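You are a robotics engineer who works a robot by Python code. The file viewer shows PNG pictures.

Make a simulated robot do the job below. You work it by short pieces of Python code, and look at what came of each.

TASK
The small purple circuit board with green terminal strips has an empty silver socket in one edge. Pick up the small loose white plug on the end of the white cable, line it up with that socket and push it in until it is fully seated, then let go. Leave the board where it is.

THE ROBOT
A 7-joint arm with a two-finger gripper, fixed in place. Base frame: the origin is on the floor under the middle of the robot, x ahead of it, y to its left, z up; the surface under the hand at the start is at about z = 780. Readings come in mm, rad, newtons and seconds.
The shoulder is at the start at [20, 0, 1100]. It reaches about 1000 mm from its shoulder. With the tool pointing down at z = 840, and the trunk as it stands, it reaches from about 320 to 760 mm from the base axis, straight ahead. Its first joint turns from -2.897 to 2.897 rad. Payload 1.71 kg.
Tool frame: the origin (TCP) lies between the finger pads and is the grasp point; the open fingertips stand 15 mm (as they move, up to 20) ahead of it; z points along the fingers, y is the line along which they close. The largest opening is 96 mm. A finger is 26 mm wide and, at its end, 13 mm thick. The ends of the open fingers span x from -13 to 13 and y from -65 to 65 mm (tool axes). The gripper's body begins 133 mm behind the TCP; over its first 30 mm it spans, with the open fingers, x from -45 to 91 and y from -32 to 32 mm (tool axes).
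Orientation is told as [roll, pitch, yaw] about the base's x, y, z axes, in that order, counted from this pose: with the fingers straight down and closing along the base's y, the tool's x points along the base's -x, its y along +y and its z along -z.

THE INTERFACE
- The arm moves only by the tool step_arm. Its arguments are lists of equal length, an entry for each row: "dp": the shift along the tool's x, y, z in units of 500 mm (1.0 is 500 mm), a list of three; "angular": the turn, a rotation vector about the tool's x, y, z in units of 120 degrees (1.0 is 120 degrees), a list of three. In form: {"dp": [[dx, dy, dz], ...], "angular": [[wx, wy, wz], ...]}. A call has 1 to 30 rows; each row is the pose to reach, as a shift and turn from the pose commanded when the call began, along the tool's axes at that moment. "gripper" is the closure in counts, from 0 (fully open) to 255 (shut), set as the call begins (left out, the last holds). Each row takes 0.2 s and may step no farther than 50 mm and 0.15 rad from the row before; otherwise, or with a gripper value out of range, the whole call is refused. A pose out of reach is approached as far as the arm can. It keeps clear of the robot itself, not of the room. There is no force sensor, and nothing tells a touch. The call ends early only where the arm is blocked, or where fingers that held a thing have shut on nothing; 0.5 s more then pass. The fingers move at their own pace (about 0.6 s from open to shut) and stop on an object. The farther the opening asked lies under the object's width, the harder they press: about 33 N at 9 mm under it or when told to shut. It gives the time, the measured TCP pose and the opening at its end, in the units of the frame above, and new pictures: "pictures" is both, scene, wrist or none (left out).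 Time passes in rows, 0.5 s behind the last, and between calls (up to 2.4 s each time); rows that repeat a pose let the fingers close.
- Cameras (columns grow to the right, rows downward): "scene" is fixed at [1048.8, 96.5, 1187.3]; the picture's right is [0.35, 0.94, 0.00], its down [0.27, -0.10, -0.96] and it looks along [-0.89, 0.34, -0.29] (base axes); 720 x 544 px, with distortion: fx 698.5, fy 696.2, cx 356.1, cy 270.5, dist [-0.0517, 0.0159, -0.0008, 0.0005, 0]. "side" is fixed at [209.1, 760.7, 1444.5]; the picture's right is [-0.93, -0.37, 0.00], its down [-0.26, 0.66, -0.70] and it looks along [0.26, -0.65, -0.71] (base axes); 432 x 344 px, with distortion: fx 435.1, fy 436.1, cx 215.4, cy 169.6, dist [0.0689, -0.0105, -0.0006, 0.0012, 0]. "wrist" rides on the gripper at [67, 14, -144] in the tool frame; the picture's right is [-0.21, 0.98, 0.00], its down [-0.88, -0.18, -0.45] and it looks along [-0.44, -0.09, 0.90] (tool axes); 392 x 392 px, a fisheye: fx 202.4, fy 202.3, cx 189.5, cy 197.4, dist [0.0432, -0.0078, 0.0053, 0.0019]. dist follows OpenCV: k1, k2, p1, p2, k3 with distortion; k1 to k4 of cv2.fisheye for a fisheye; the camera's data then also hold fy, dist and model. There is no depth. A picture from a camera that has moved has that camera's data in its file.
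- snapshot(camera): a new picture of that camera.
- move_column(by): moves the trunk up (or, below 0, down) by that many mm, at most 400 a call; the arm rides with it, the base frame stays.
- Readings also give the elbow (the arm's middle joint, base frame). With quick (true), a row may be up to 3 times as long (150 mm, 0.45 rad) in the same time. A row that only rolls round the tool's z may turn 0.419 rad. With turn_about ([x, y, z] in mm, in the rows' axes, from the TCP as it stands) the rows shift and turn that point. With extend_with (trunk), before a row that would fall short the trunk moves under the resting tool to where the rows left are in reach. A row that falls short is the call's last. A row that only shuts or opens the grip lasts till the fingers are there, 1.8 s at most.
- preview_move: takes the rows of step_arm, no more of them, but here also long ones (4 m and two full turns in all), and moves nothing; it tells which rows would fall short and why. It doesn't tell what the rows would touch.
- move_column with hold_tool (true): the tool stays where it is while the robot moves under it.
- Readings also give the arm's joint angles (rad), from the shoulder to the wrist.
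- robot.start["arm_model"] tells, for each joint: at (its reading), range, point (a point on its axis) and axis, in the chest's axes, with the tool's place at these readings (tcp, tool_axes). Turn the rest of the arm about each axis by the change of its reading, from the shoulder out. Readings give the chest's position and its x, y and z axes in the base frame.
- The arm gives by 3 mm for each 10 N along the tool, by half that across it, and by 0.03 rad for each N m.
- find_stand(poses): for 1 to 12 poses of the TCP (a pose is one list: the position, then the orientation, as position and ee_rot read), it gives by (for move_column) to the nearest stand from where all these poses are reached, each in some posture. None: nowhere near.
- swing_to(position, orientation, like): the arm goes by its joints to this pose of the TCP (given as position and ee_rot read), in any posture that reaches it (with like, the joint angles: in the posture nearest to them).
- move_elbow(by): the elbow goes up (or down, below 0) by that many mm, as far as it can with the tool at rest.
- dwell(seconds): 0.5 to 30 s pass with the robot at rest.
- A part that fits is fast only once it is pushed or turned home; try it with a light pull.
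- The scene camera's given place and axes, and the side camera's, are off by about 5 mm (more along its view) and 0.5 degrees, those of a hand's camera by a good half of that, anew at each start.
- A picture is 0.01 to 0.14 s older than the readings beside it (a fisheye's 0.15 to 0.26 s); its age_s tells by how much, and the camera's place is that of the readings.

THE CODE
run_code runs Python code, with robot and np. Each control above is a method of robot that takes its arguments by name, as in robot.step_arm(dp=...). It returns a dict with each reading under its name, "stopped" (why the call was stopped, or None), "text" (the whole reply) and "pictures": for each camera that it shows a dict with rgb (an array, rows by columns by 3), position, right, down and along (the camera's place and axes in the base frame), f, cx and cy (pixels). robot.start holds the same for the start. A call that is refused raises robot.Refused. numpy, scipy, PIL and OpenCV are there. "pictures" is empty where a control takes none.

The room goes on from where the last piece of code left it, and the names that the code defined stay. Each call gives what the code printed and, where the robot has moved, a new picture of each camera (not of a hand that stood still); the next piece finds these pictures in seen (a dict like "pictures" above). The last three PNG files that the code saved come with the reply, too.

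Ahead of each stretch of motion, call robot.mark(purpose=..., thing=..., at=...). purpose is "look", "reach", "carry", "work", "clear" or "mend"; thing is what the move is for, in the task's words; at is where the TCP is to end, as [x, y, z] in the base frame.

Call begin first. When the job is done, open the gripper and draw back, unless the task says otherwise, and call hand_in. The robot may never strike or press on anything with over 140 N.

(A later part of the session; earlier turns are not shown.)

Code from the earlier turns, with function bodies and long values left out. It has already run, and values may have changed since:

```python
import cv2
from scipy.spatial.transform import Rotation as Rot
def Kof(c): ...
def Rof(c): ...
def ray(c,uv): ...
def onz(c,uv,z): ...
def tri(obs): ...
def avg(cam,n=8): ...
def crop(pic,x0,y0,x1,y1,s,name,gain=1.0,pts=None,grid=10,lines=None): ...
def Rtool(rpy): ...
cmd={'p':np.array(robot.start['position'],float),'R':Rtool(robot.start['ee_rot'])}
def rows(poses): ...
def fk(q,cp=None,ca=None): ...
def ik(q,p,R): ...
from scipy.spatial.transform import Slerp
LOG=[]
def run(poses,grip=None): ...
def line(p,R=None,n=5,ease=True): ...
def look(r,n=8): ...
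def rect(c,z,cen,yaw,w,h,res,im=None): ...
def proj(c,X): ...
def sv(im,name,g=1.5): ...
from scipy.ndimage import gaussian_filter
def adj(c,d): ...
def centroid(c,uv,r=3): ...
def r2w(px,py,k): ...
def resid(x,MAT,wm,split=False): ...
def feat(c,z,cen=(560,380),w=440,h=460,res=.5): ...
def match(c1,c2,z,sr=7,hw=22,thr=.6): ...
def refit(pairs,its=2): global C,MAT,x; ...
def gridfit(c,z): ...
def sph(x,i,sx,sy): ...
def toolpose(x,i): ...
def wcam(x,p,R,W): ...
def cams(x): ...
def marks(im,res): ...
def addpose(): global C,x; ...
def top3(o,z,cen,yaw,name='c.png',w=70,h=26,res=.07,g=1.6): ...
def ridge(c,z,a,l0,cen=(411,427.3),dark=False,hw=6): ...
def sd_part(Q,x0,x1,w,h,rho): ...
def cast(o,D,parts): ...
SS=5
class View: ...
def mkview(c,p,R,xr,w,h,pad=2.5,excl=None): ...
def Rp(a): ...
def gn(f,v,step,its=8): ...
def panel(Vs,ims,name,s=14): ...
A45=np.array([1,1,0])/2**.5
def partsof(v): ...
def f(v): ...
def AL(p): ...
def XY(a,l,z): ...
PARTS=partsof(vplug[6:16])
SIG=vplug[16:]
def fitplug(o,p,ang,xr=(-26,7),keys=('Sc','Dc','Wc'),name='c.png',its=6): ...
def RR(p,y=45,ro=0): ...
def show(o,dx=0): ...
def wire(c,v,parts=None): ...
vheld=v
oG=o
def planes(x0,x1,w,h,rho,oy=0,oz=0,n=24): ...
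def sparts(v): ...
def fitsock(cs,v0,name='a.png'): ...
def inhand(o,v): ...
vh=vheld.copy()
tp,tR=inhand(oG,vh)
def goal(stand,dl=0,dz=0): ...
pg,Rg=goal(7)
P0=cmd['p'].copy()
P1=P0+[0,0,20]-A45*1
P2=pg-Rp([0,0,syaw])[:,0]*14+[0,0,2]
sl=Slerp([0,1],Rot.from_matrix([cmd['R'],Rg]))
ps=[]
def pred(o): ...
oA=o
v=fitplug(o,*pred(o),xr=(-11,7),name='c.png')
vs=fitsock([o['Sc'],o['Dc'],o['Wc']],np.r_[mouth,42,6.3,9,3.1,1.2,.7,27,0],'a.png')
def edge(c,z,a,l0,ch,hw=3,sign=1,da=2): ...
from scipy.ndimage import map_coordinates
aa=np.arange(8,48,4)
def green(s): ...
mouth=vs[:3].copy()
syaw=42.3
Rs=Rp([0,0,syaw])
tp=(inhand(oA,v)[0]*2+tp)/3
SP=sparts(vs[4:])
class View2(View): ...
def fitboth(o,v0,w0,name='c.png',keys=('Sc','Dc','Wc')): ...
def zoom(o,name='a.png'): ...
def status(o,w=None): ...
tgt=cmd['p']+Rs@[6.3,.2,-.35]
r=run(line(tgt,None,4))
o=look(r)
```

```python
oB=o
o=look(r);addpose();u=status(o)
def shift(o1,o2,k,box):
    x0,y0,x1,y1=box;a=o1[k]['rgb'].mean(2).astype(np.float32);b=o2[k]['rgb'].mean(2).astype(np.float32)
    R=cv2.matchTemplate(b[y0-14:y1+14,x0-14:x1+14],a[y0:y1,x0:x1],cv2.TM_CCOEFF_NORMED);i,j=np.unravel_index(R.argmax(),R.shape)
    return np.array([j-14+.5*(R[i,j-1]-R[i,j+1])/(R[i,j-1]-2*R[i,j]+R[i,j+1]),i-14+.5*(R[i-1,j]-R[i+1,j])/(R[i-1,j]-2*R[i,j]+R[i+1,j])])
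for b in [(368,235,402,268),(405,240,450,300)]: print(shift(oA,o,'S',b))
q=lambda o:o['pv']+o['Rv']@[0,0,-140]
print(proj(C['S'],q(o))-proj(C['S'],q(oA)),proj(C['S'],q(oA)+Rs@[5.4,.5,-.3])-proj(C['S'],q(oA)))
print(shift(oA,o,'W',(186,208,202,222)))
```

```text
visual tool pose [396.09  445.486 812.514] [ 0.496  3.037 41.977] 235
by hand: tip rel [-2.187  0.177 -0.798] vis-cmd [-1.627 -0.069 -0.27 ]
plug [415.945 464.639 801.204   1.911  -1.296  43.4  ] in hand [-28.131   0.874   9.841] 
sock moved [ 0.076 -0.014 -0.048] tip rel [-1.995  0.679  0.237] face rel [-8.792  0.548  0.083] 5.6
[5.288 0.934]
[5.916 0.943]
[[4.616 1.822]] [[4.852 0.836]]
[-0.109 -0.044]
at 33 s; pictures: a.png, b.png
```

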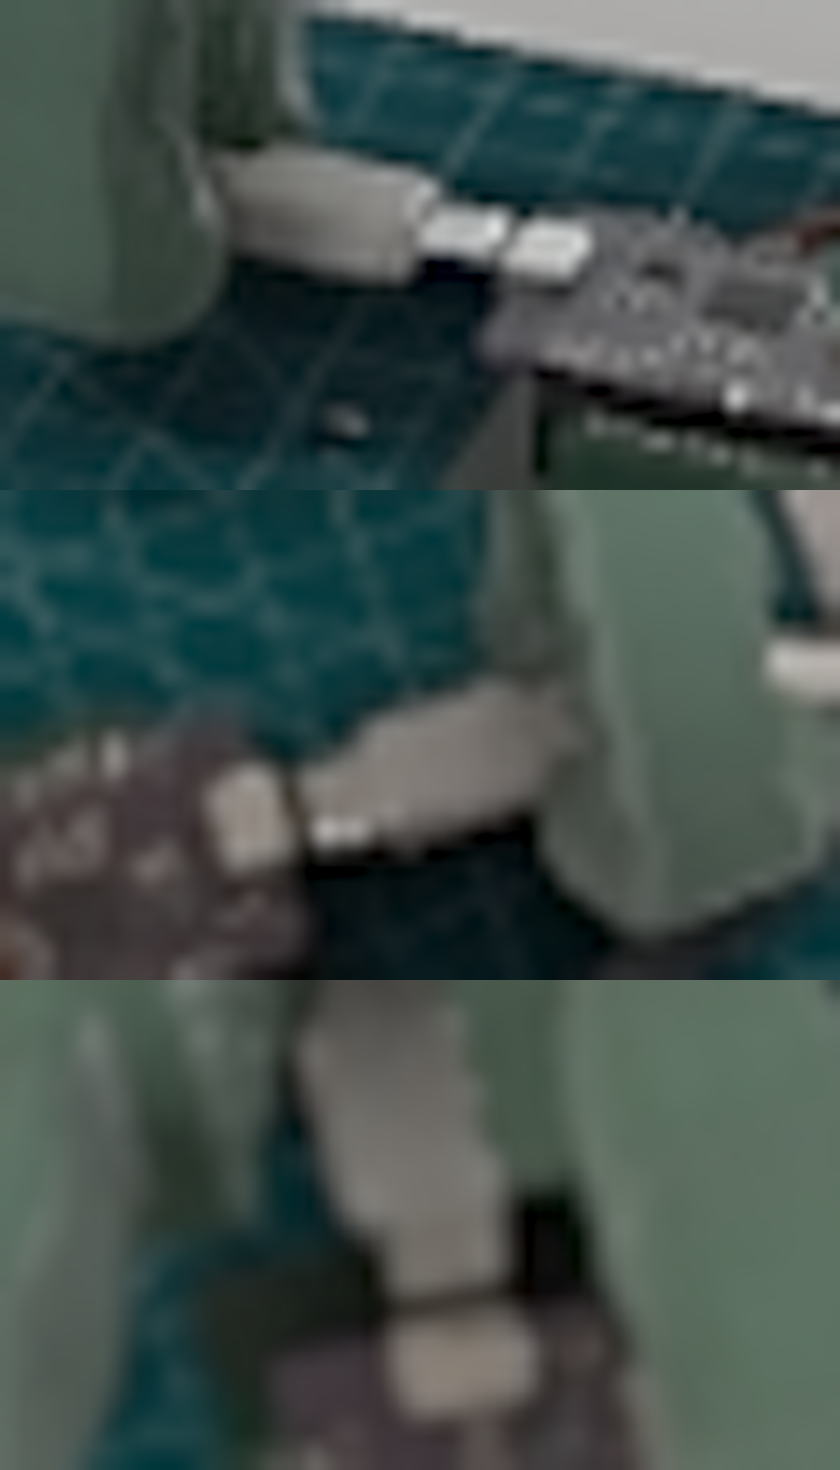

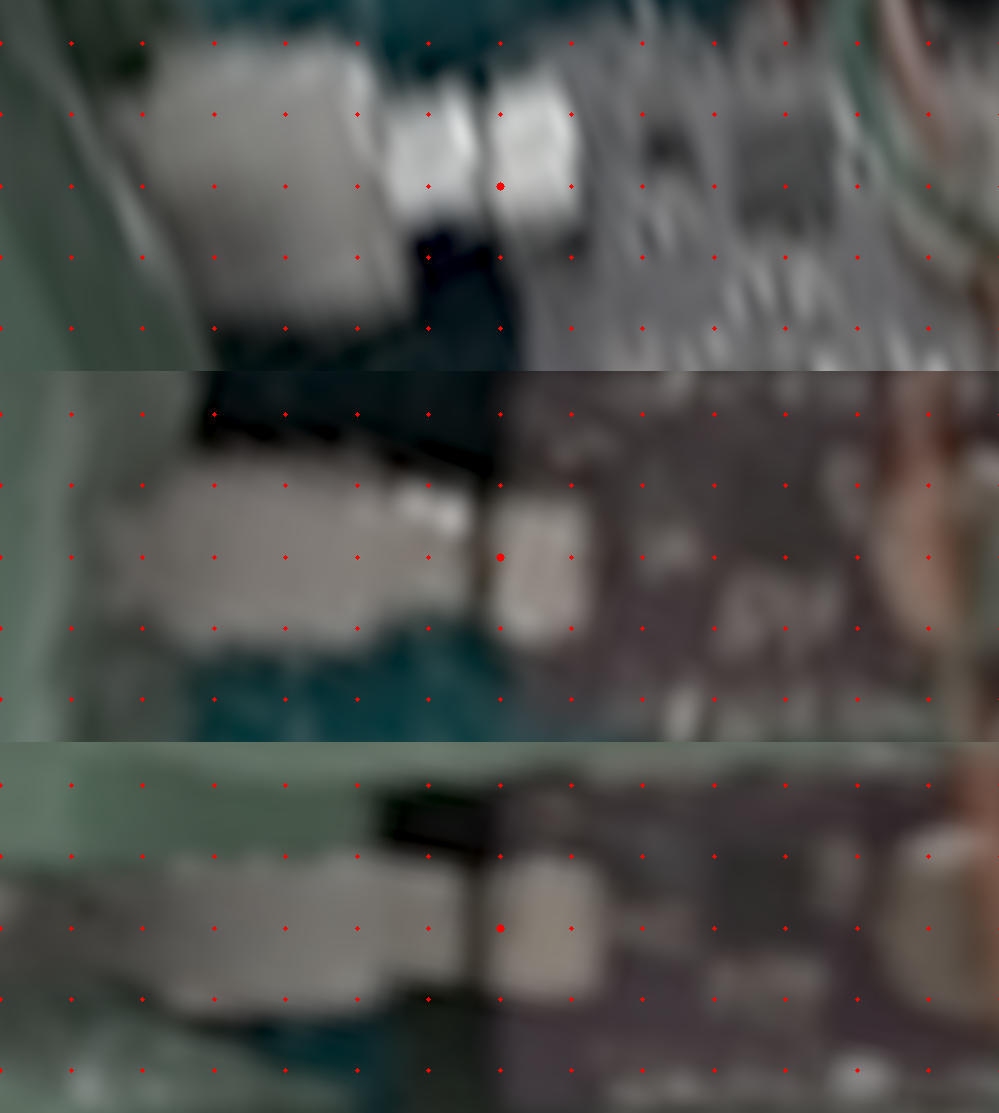

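```python
P0=cmd['p'].copy();R=cmd['R']
robot.mark(purpose='work',thing='white plug into the socket',at=(P0+Rs@[8.5,-.35,-.1]).tolist())
r=run([(P0+Rs@d,R) for d in ([.8,-.35,-.1],[1.8,-.35,-.1],[2.9,-.35,-.1],[4,-.35,-.1],[5,-.35,-.1])])
oC=o=look(r);addpose();u=status(o)
```

```text
cmd [401.181 449.738 812.684] | None [400.8, 450.3, 811.6] [0.007, 0.053, 0.731] gap 7.1 t 34.2 [-0.733, 0.944, 0.244, 1.518, -0.284, 0.756, 0.363] [19.2, -0.5, 1100.4]
visual tool pose [399.92  449.316 811.372] [ 0.47   3.068 41.957] 225
by hand: tip rel [ 3.216  0.416 -1.959] vis-cmd [-1.216  0.537 -1.313]
plug [420.235 468.358 799.949  -1.087   0.205  44.657] in hand [-28.409   0.497   9.921] 
sock moved [ 2.552  0.557 -0.065] tip rel [ 1.202  0.12  -1.18 ] face rel [-5.592 -0.159 -1.155] 4.3
at 34 s; pictures: scene, wrist, side, a.png, b.png
```

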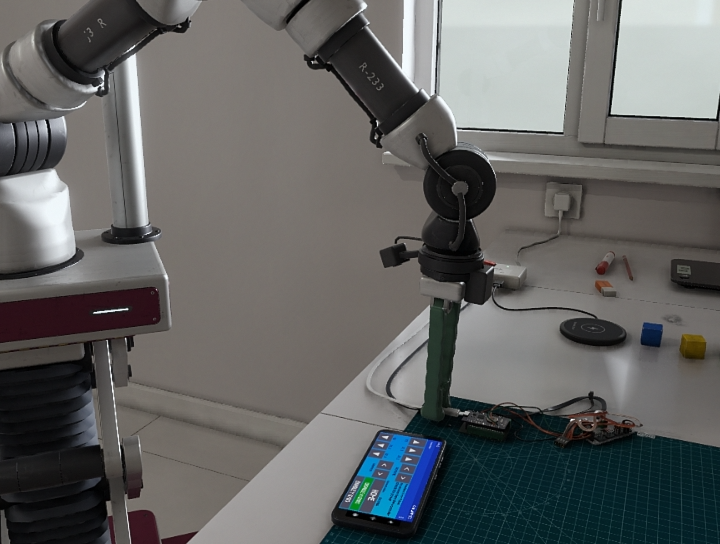

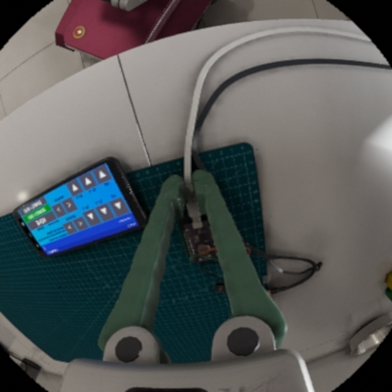

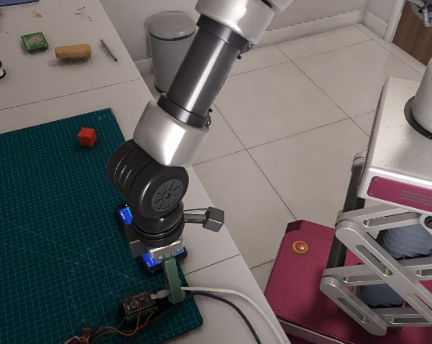

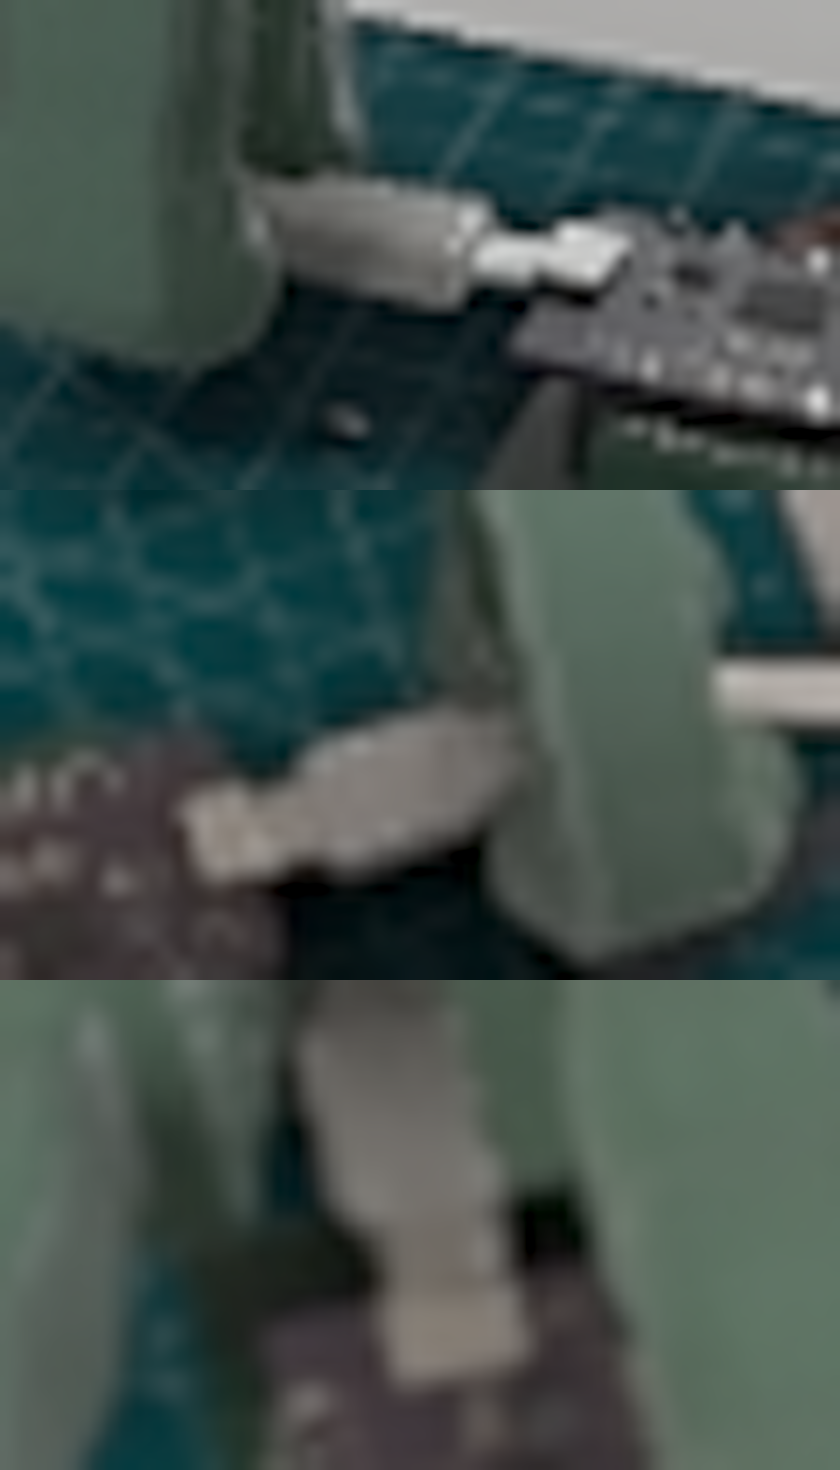

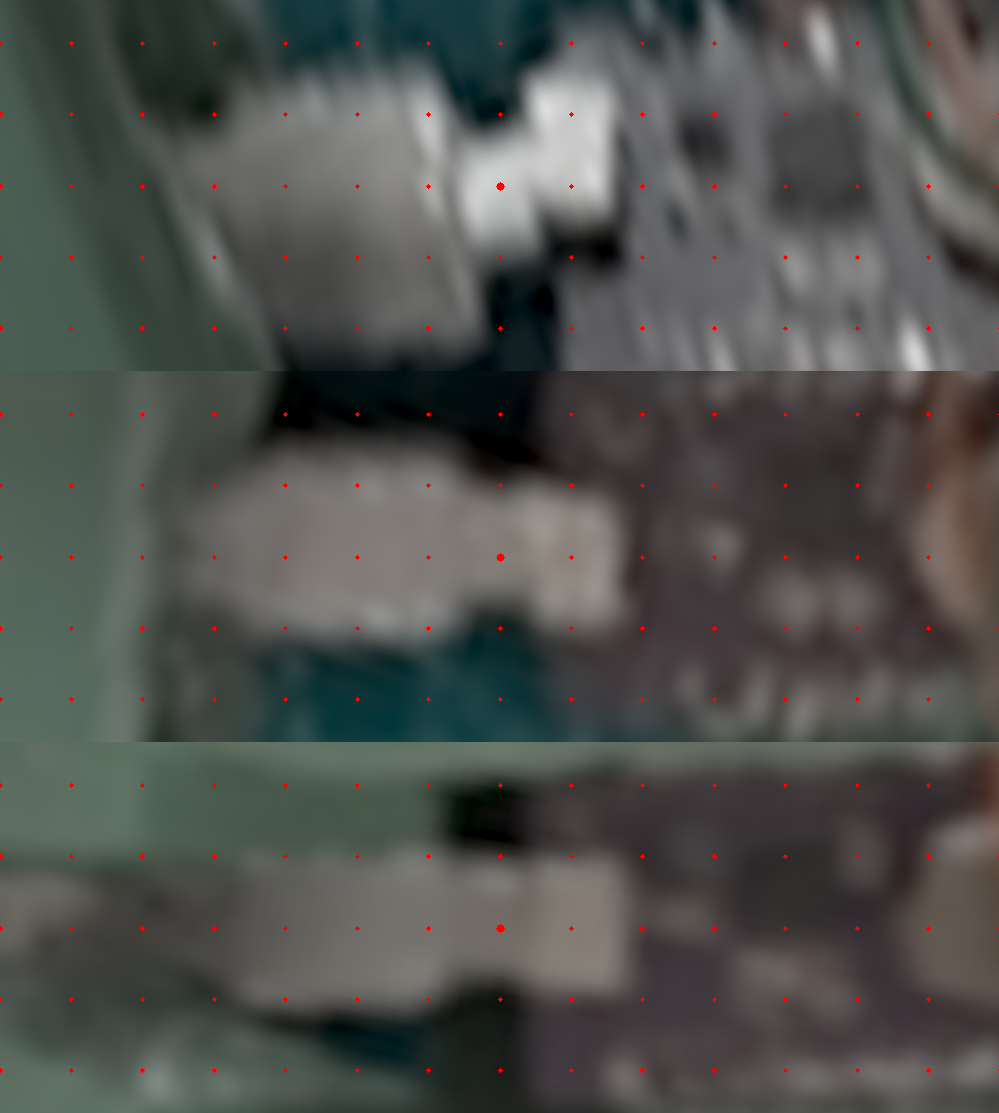

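```python
P0=cmd['p'].copy();tgt=P0+Rs@[-.5,-.1,1.2]
robot.mark(purpose='mend',thing='white plug into the socket',at=tgt.tolist())
r=run(line(tgt,None,3))
oD=o=look(r);addpose();u=status(o,u[6:9])
def hshift(o1,o2):
    A=[];b=[]
    for k,t,hw in (('S',[0,-30,-140],(22,14)),('S',[-8,-12,5],(12,16)),('D',[0,20,-140],(18,16)),('D',[0,12,5],(9,9))):
        X=o1['pv']+o1['Rv']@t;c=proj(C[k],X)[0];i=np.round(c).astype(int)
        A.append(np.array([proj(C[k],X+Rs[:,j])[0]-c for j in range(3)]).T);b.append(shift(o1,o2,k,(i[0]-hw[0],i[1]-hw[1],i[0]+hw[0],i[1]+hw[1])))
    return np.linalg.lstsq(np.vstack(A[::2]),np.hstack(b[::2]),rcond=None)[0],np.linalg.lstsq(np.vstack(A[1::2]),np.hstack(b[1::2]),rcond=None)[0]
print(hshift(oA,oB),hshift(oB,oC),hshift(oC,oD),sep='\n')
```

```text
cmd [400.878 449.327 813.884] | None [400.0, 448.9, 814.4] [0.006, 0.053, 0.734] gap 7.1 t 34.9 [-0.731, 0.941, 0.244, 1.522, -0.284, 0.756, 0.363] [19.3, -0.6, 1100.4]
visual tool pose [400.587 449.352 813.225] [ 0.487  2.996 41.982] 233
by hand: tip rel [ 3.749  0.012 -0.062] vis-cmd [-0.199  0.214 -0.659]
plug [420.371 467.896 801.7    -0.961  -0.331  42.205] in hand [-27.676   0.466  10.096] 
sock moved [1.111 0.435 0.29 ] tip rel [ 2.438 -0.481  0.28 ] face rel [-4.362 -0.47   0.24 ] 4.3
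(array([ 6.281,  0.847, -0.3  ]), array([ 6.464,  0.982, -0.541]))
(array([ 5.032, -0.188, -1.206]), array([ 4.823, -0.375, -1.046]))
(array([-0.098, -0.389,  1.513]), array([-0.175, -0.464,  1.625]))
at 35 s; pictures: scene, wrist, side, a.png, b.png
```

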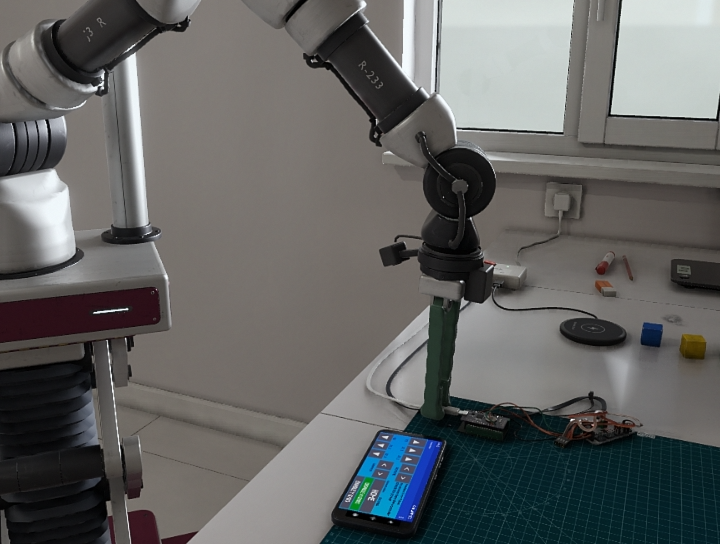

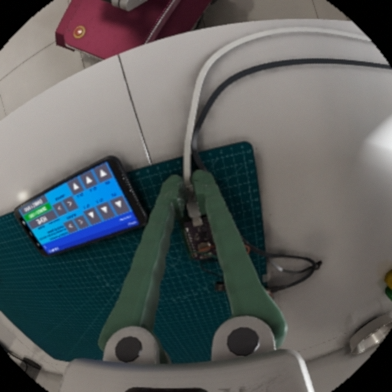

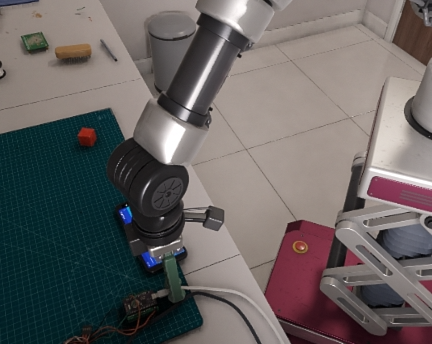

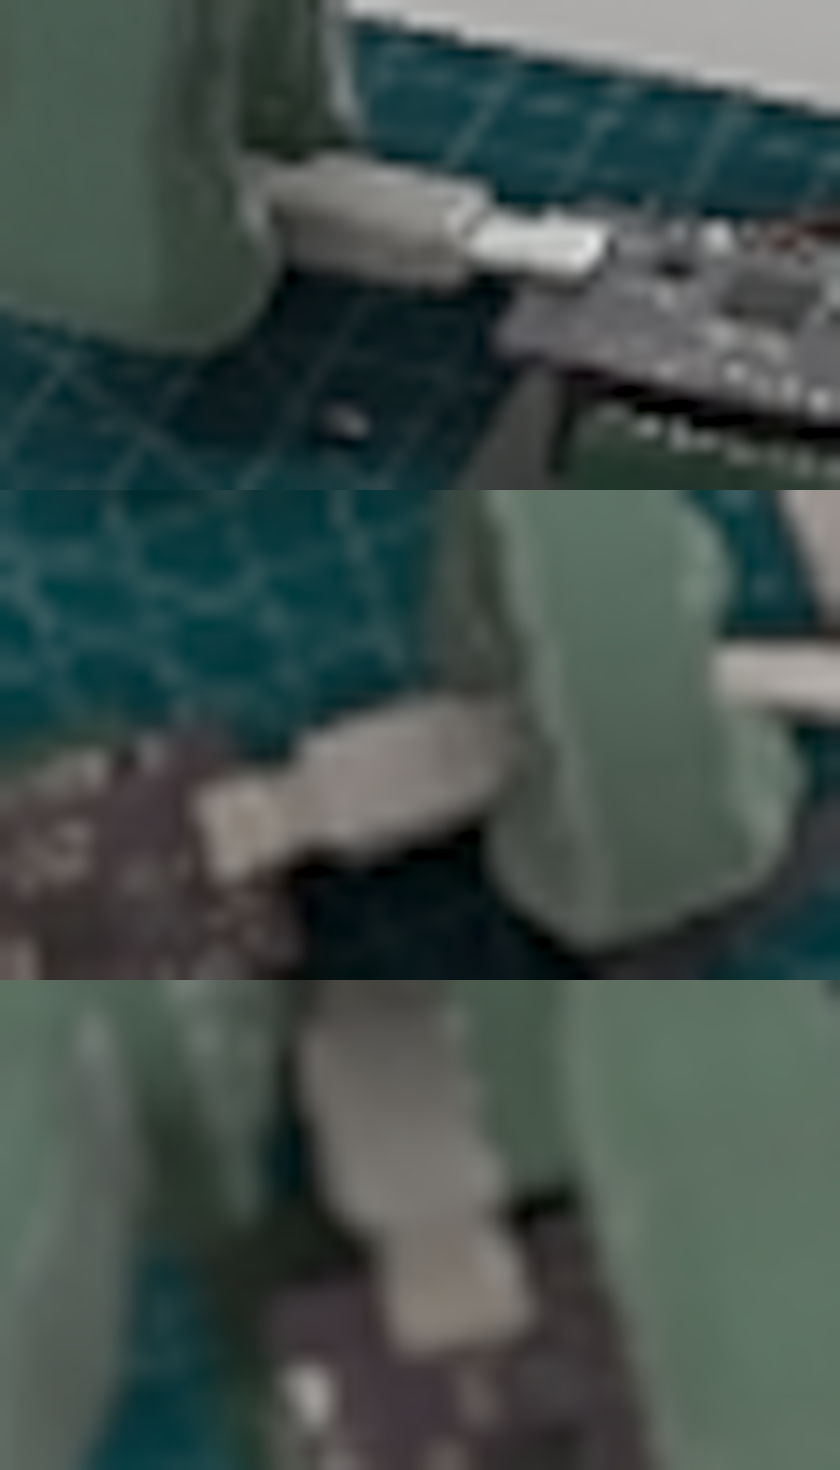

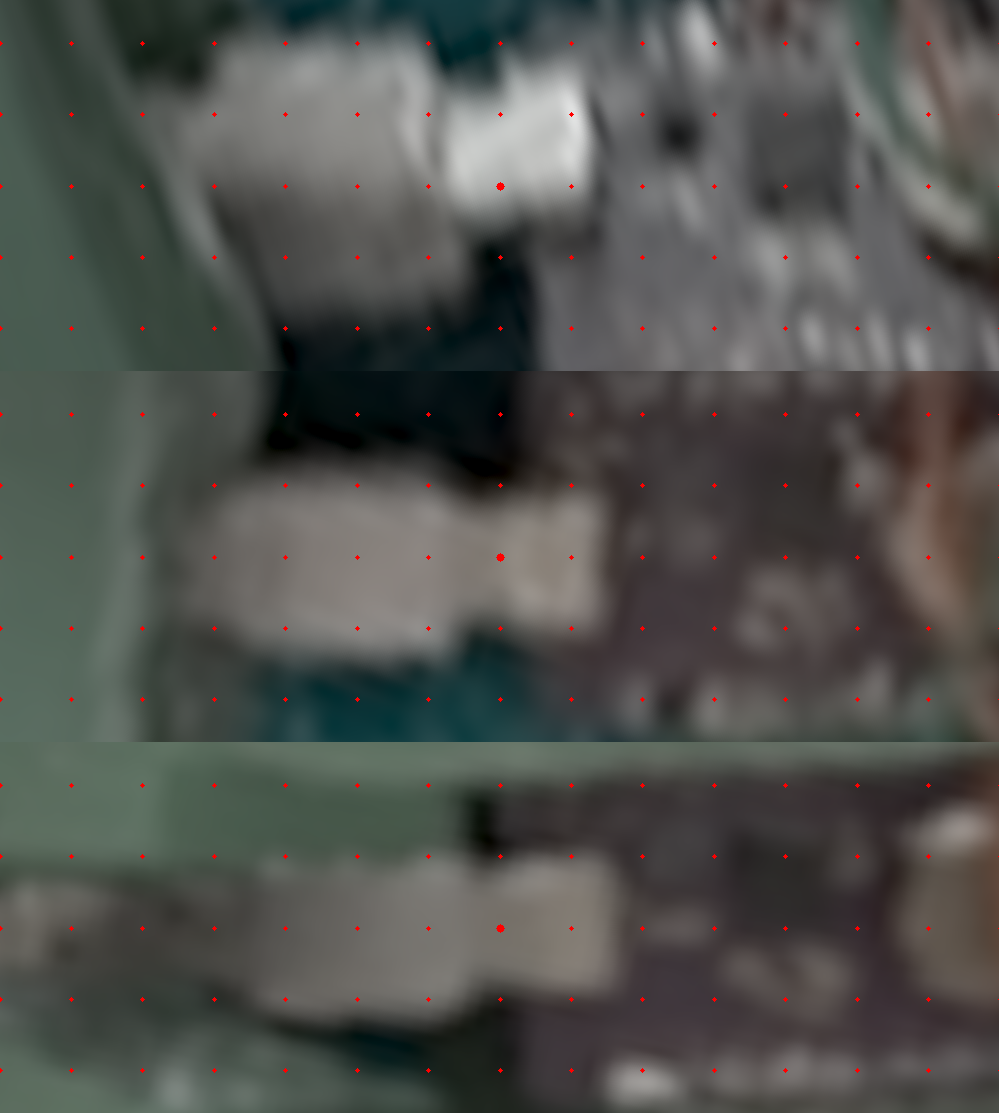

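```python
P0=cmd['p'].copy();tgt=P0+Rs@[4.5,.2,-.1]
robot.mark(purpose='work',thing='white plug into the socket',at=tgt.tolist())
r=run(line(tgt,None,5,ease=False))
oE=o=look(r);addpose();u=status(o,u[6:9]+Rs@[1.5,0,0]);print(hshift(oD,oE))
```

```text
cmd [404.072 452.504 813.784] | None [404.6, 452.5, 812.1] [0.006, 0.053, 0.734] gap 7.1 t 36.5 [-0.731, 0.951, 0.244, 1.501, -0.284, 0.766, 0.358] [19.2, -0.6, 1100.4]
visual tool pose [404.203 452.604 812.752] [ 0.467  3.02  41.945] 229
by hand: tip rel [ 8.608 -0.041 -0.55 ] vis-cmd [ 0.164 -0.013 -1.032]
plug [423.974 471.194 800.838  -1.423  -0.363  44.263] in hand [-27.721   0.526  10.473] 
sock moved [ 4.511  0.296 -0.036] tip rel [ 3.92  -0.083 -0.253] face rel [-2.876 -0.316 -0.296] 4.2
(array([ 4.301,  0.108, -0.591]), array([ 4.926, -0.251, -0.631]))
at 37 s; pictures: scene, wrist, side, a.png, b.png
```

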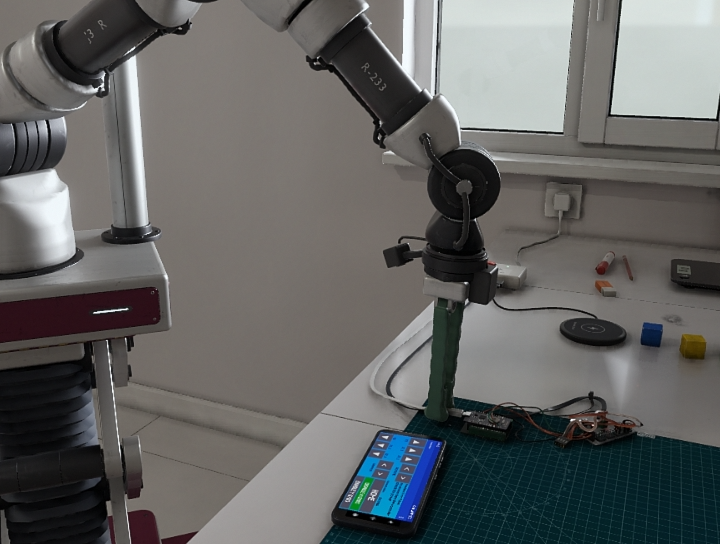

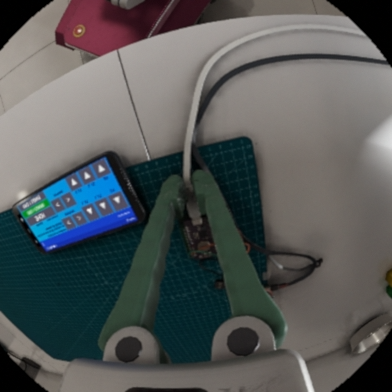

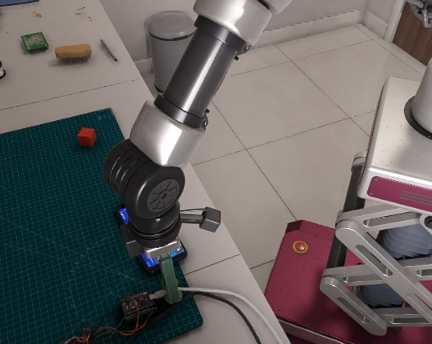

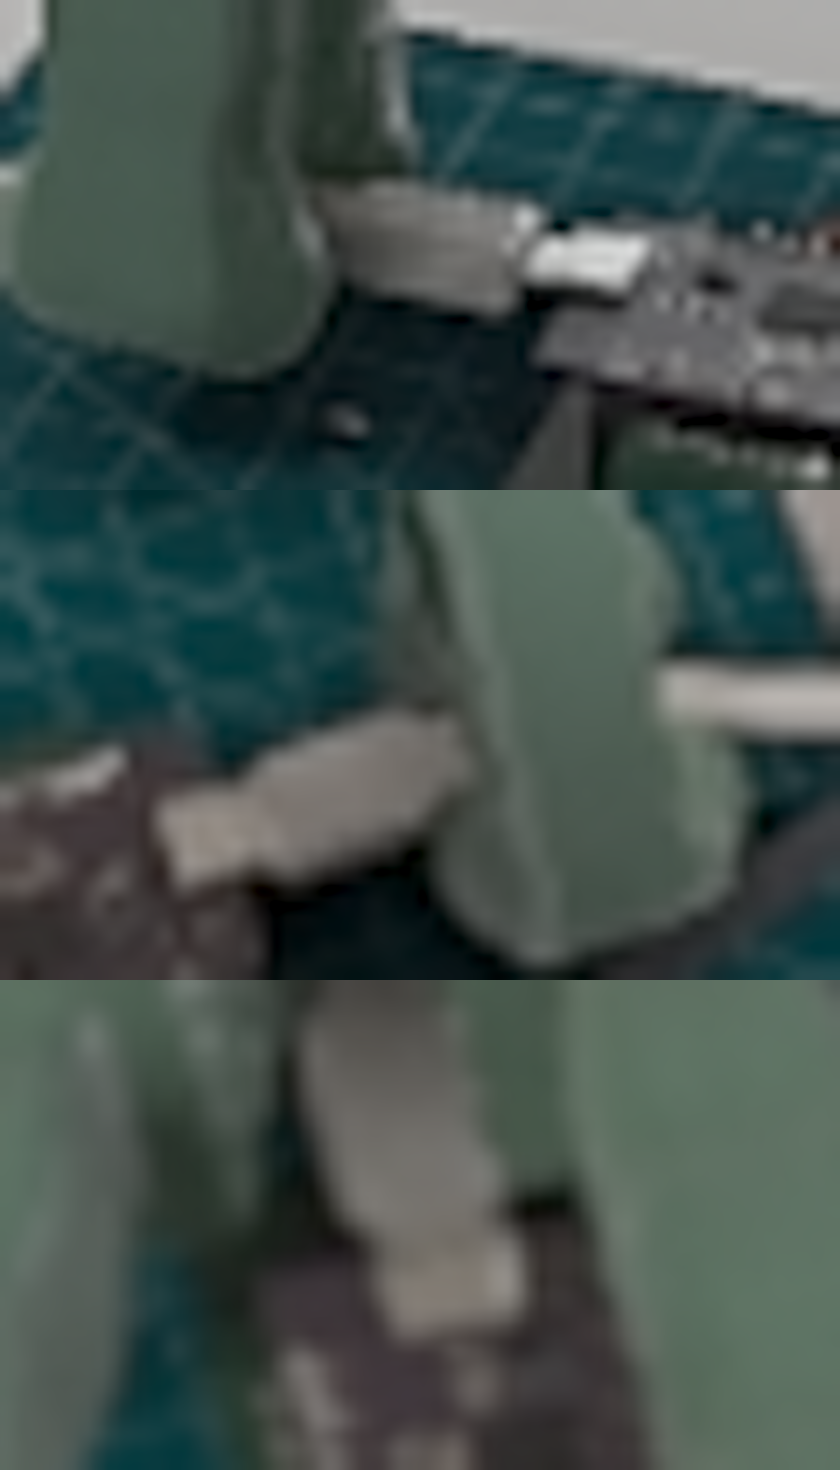

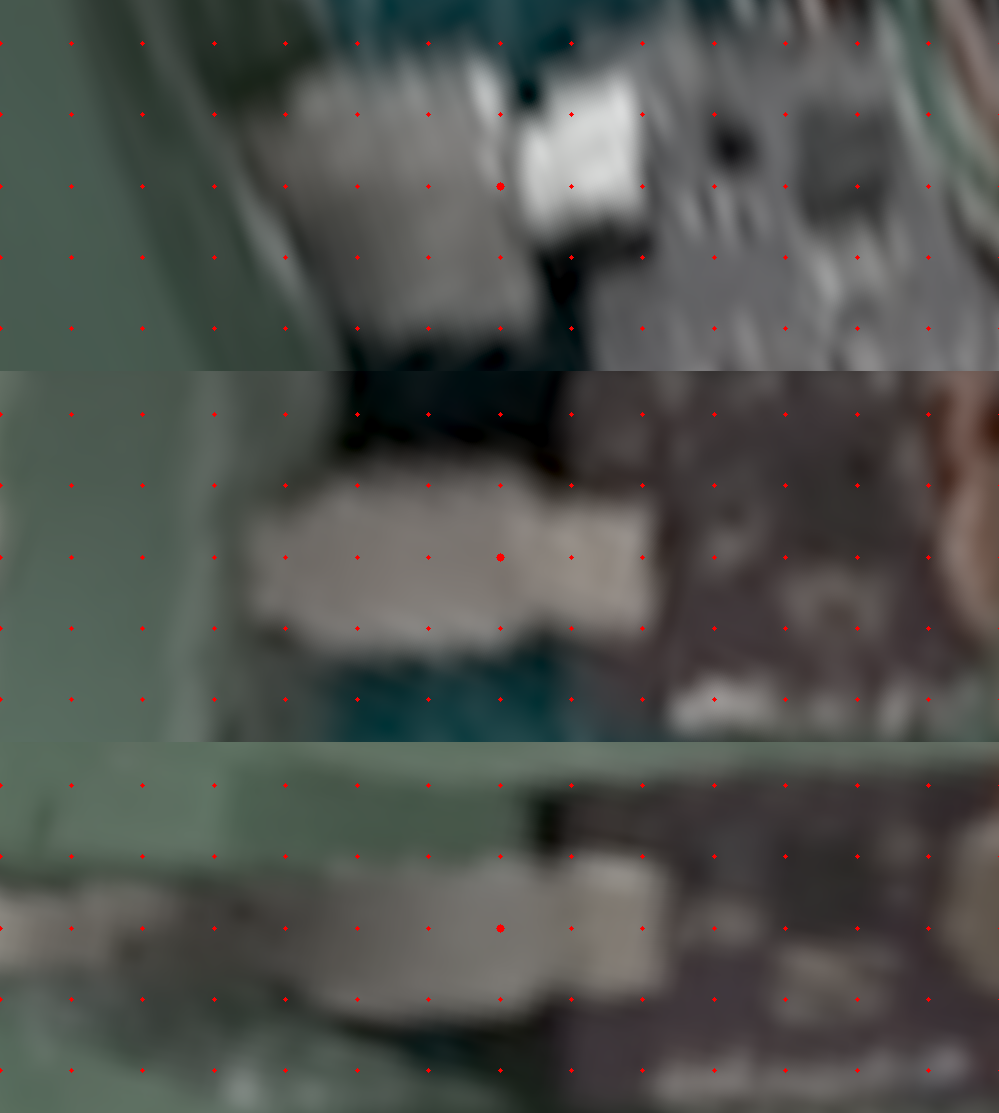

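```python
P0=cmd['p'].copy();tgt=P0+Rs@[3,.1,.55]
robot.mark(purpose='work',thing='white plug into the socket',at=tgt.tolist())
r=run([(P0+Rs@[1,.1,.35],cmd['R']),(P0+Rs@[2,.1,.45],cmd['R']),(tgt,cmd['R'])])
oF=o=look(r);addpose();u=status(o,u[6:9]+Rs@[2,0,0]);print(hshift(oE,oF))
crop(o['S'],390,370,660,470,5,'c.png',1.6,grid=50)
```

```text
cmd [406.224 454.597 814.334] | None [406.1, 455.0, 813.9] [0.007, 0.053, 0.732] gap 7.1 t 37.4 [-0.731, 0.955, 0.246, 1.484, -0.283, 0.778, 0.356] [19.3, -0.6, 1100.4]
visual tool pose [406.483 455.147 814.011] [ 0.484  2.989 41.941] 231
by hand: tip rel [12.013  0.305  0.729] vis-cmd [ 0.563  0.233 -0.323]
plug [426.255 473.827 802.487  -0.705  -1.041  45.08 ] in hand [-27.756   0.594  10.097] 
sock moved [7.965 0.889 0.818] tip rel [ 3.919 -0.168  0.622] face rel [-2.872 -0.498  0.499] 3.9
(array([2.731, 0.841, 1.498]), array([3.466, 0.489, 1.263]))
at 38 s; pictures: scene, wrist, side, a.png, b.png, c.png
```

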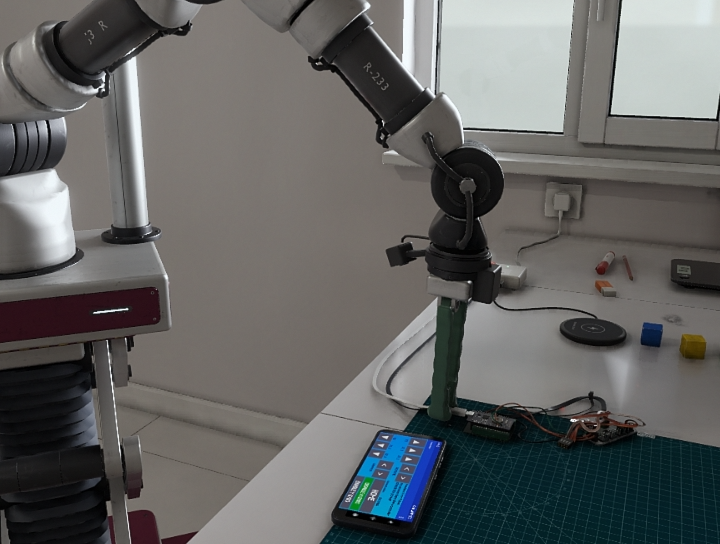

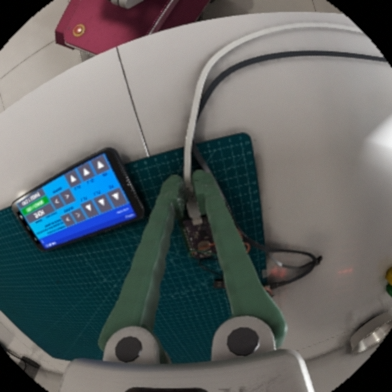

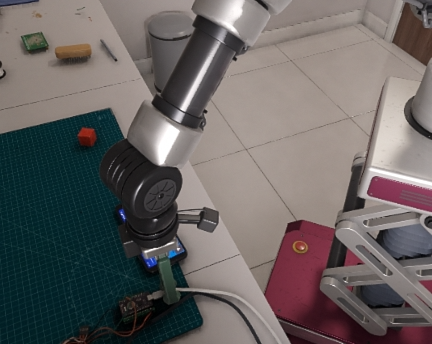

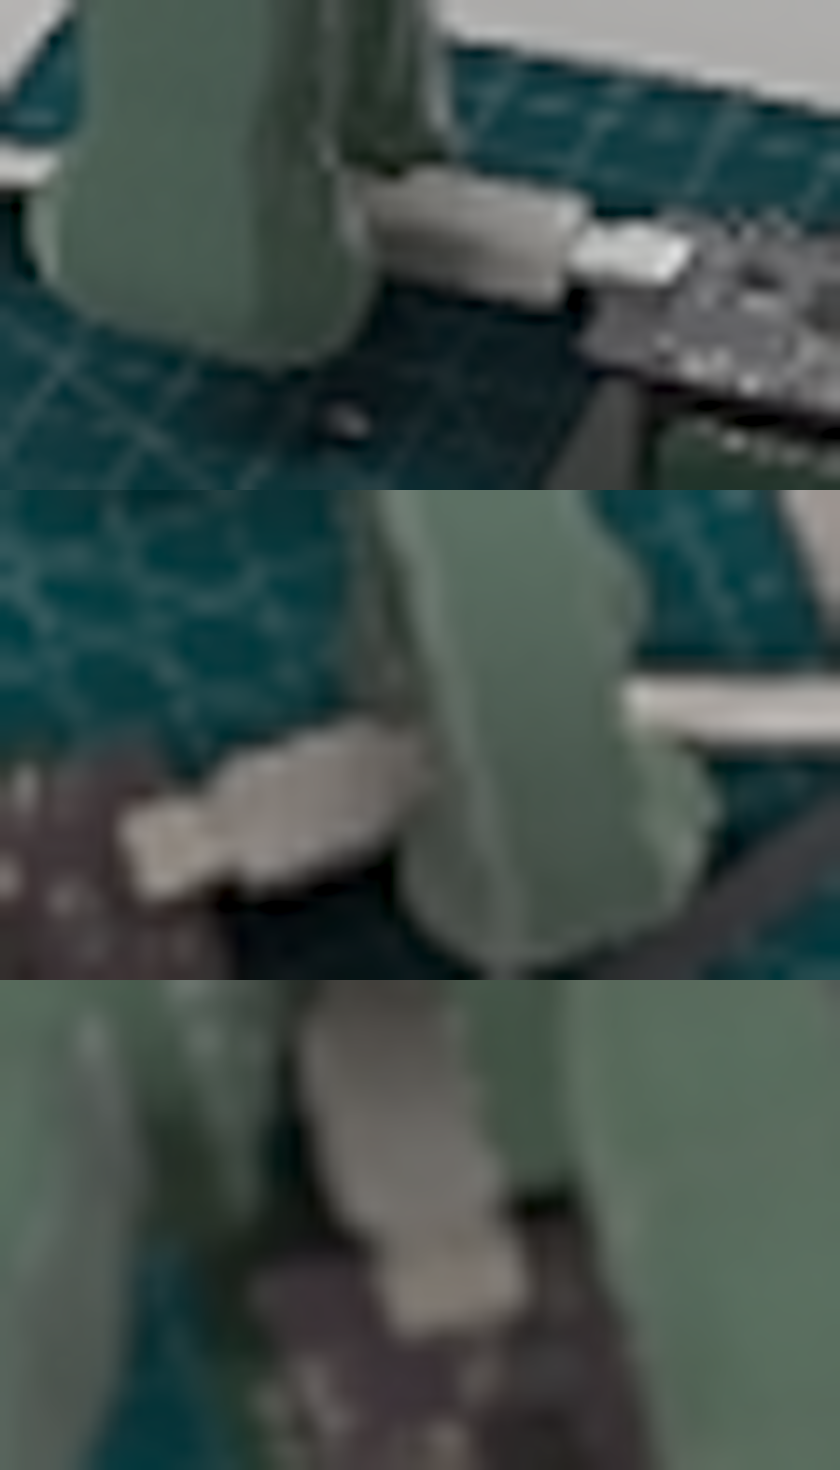

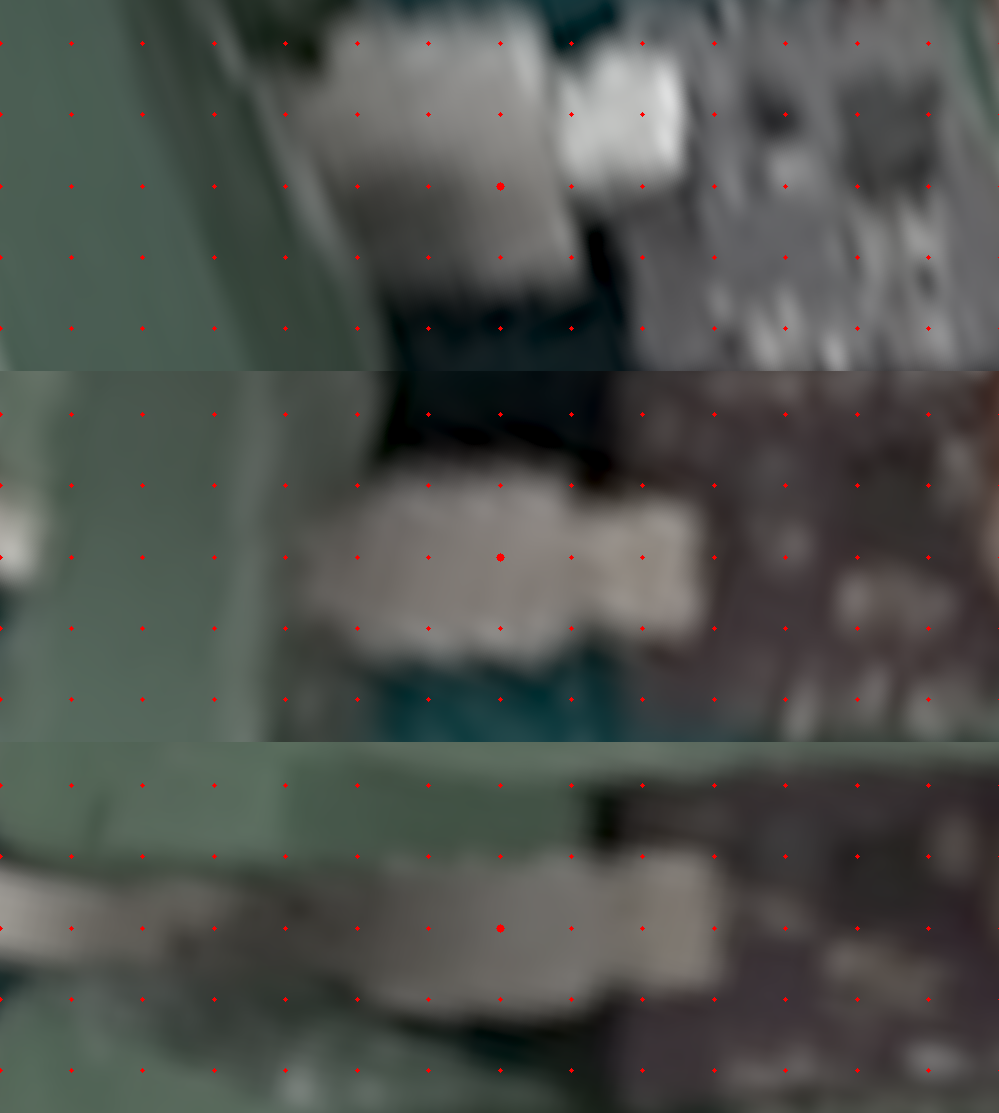

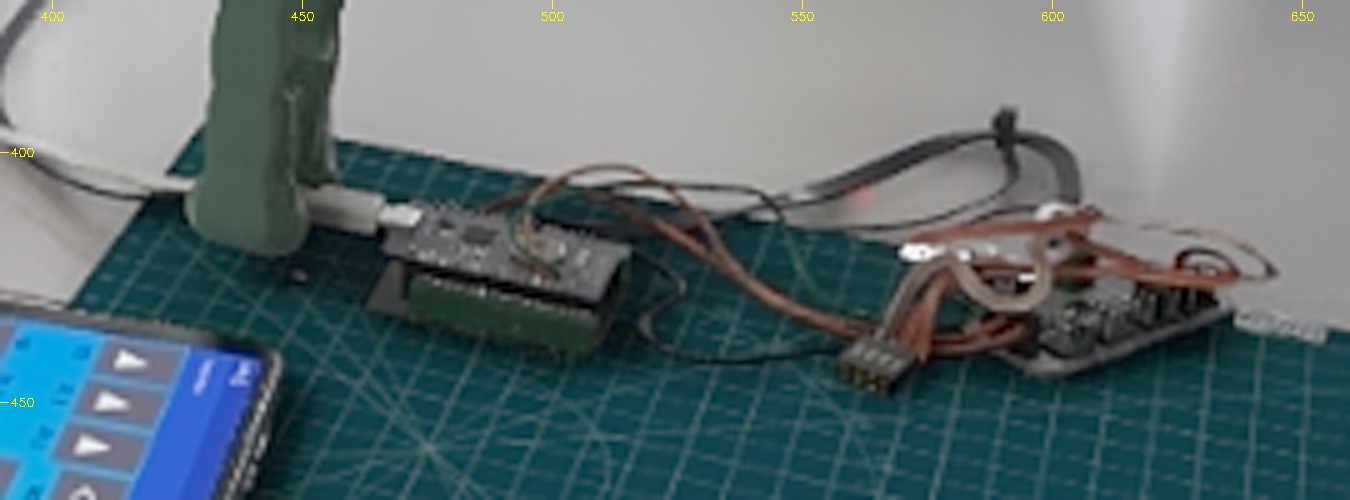

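```python
P0=cmd['p'].copy();tgt=P0+Rs@[-6,-.2,-1.1]
robot.mark(purpose='work',thing='white plug, light pull',at=tgt.tolist())
r=run([(P0+Rs@d,cmd['R']) for d in ([-.8,-.1,-.6],[-2,-.2,-1],[-3.4,-.2,-1.1],[-4.8,-.2,-1.1],[-6,-.2,-1.1])])
oH=o=look(r);addpose();u=status(o,u[6:9]+Rs@[-4.5,0,-.7]);print(hshift(oF,oH))
crop(o['S'],390,370,660,470,5,'c.png',1.6,grid=50)
```

```text
cmd [401.92  450.411 813.234] | None [402.6, 451.2, 812.4] [0.005, 0.053, 0.734] gap 7.1 t 38.7 [-0.733, 0.944, 0.244, 1.511, -0.283, 0.761, 0.361] [19.3, -0.6, 1100.4]
visual tool pose [402.524 452.04  812.596] [ 0.445  2.979 41.953] 228
by hand: tip rel [ 6.995  0.671 -0.681] vis-cmd [ 1.543  0.798 -0.638]
plug [421.896 470.114 801.014  -1.098  -0.292  43.365] in hand [-27.056   0.412  10.194] 
sock moved [ 5.469  0.862 -0.04 ] tip rel [ 0.7   -0.157 -0.081] face rel [-6.099 -0.284 -0.116] 4.1
(array([-4.885, -0.073, -1.332]), array([-5.494, -0.085, -0.891]))
at 39 s; pictures: scene, wrist, side, a.png, b.png, c.png
```

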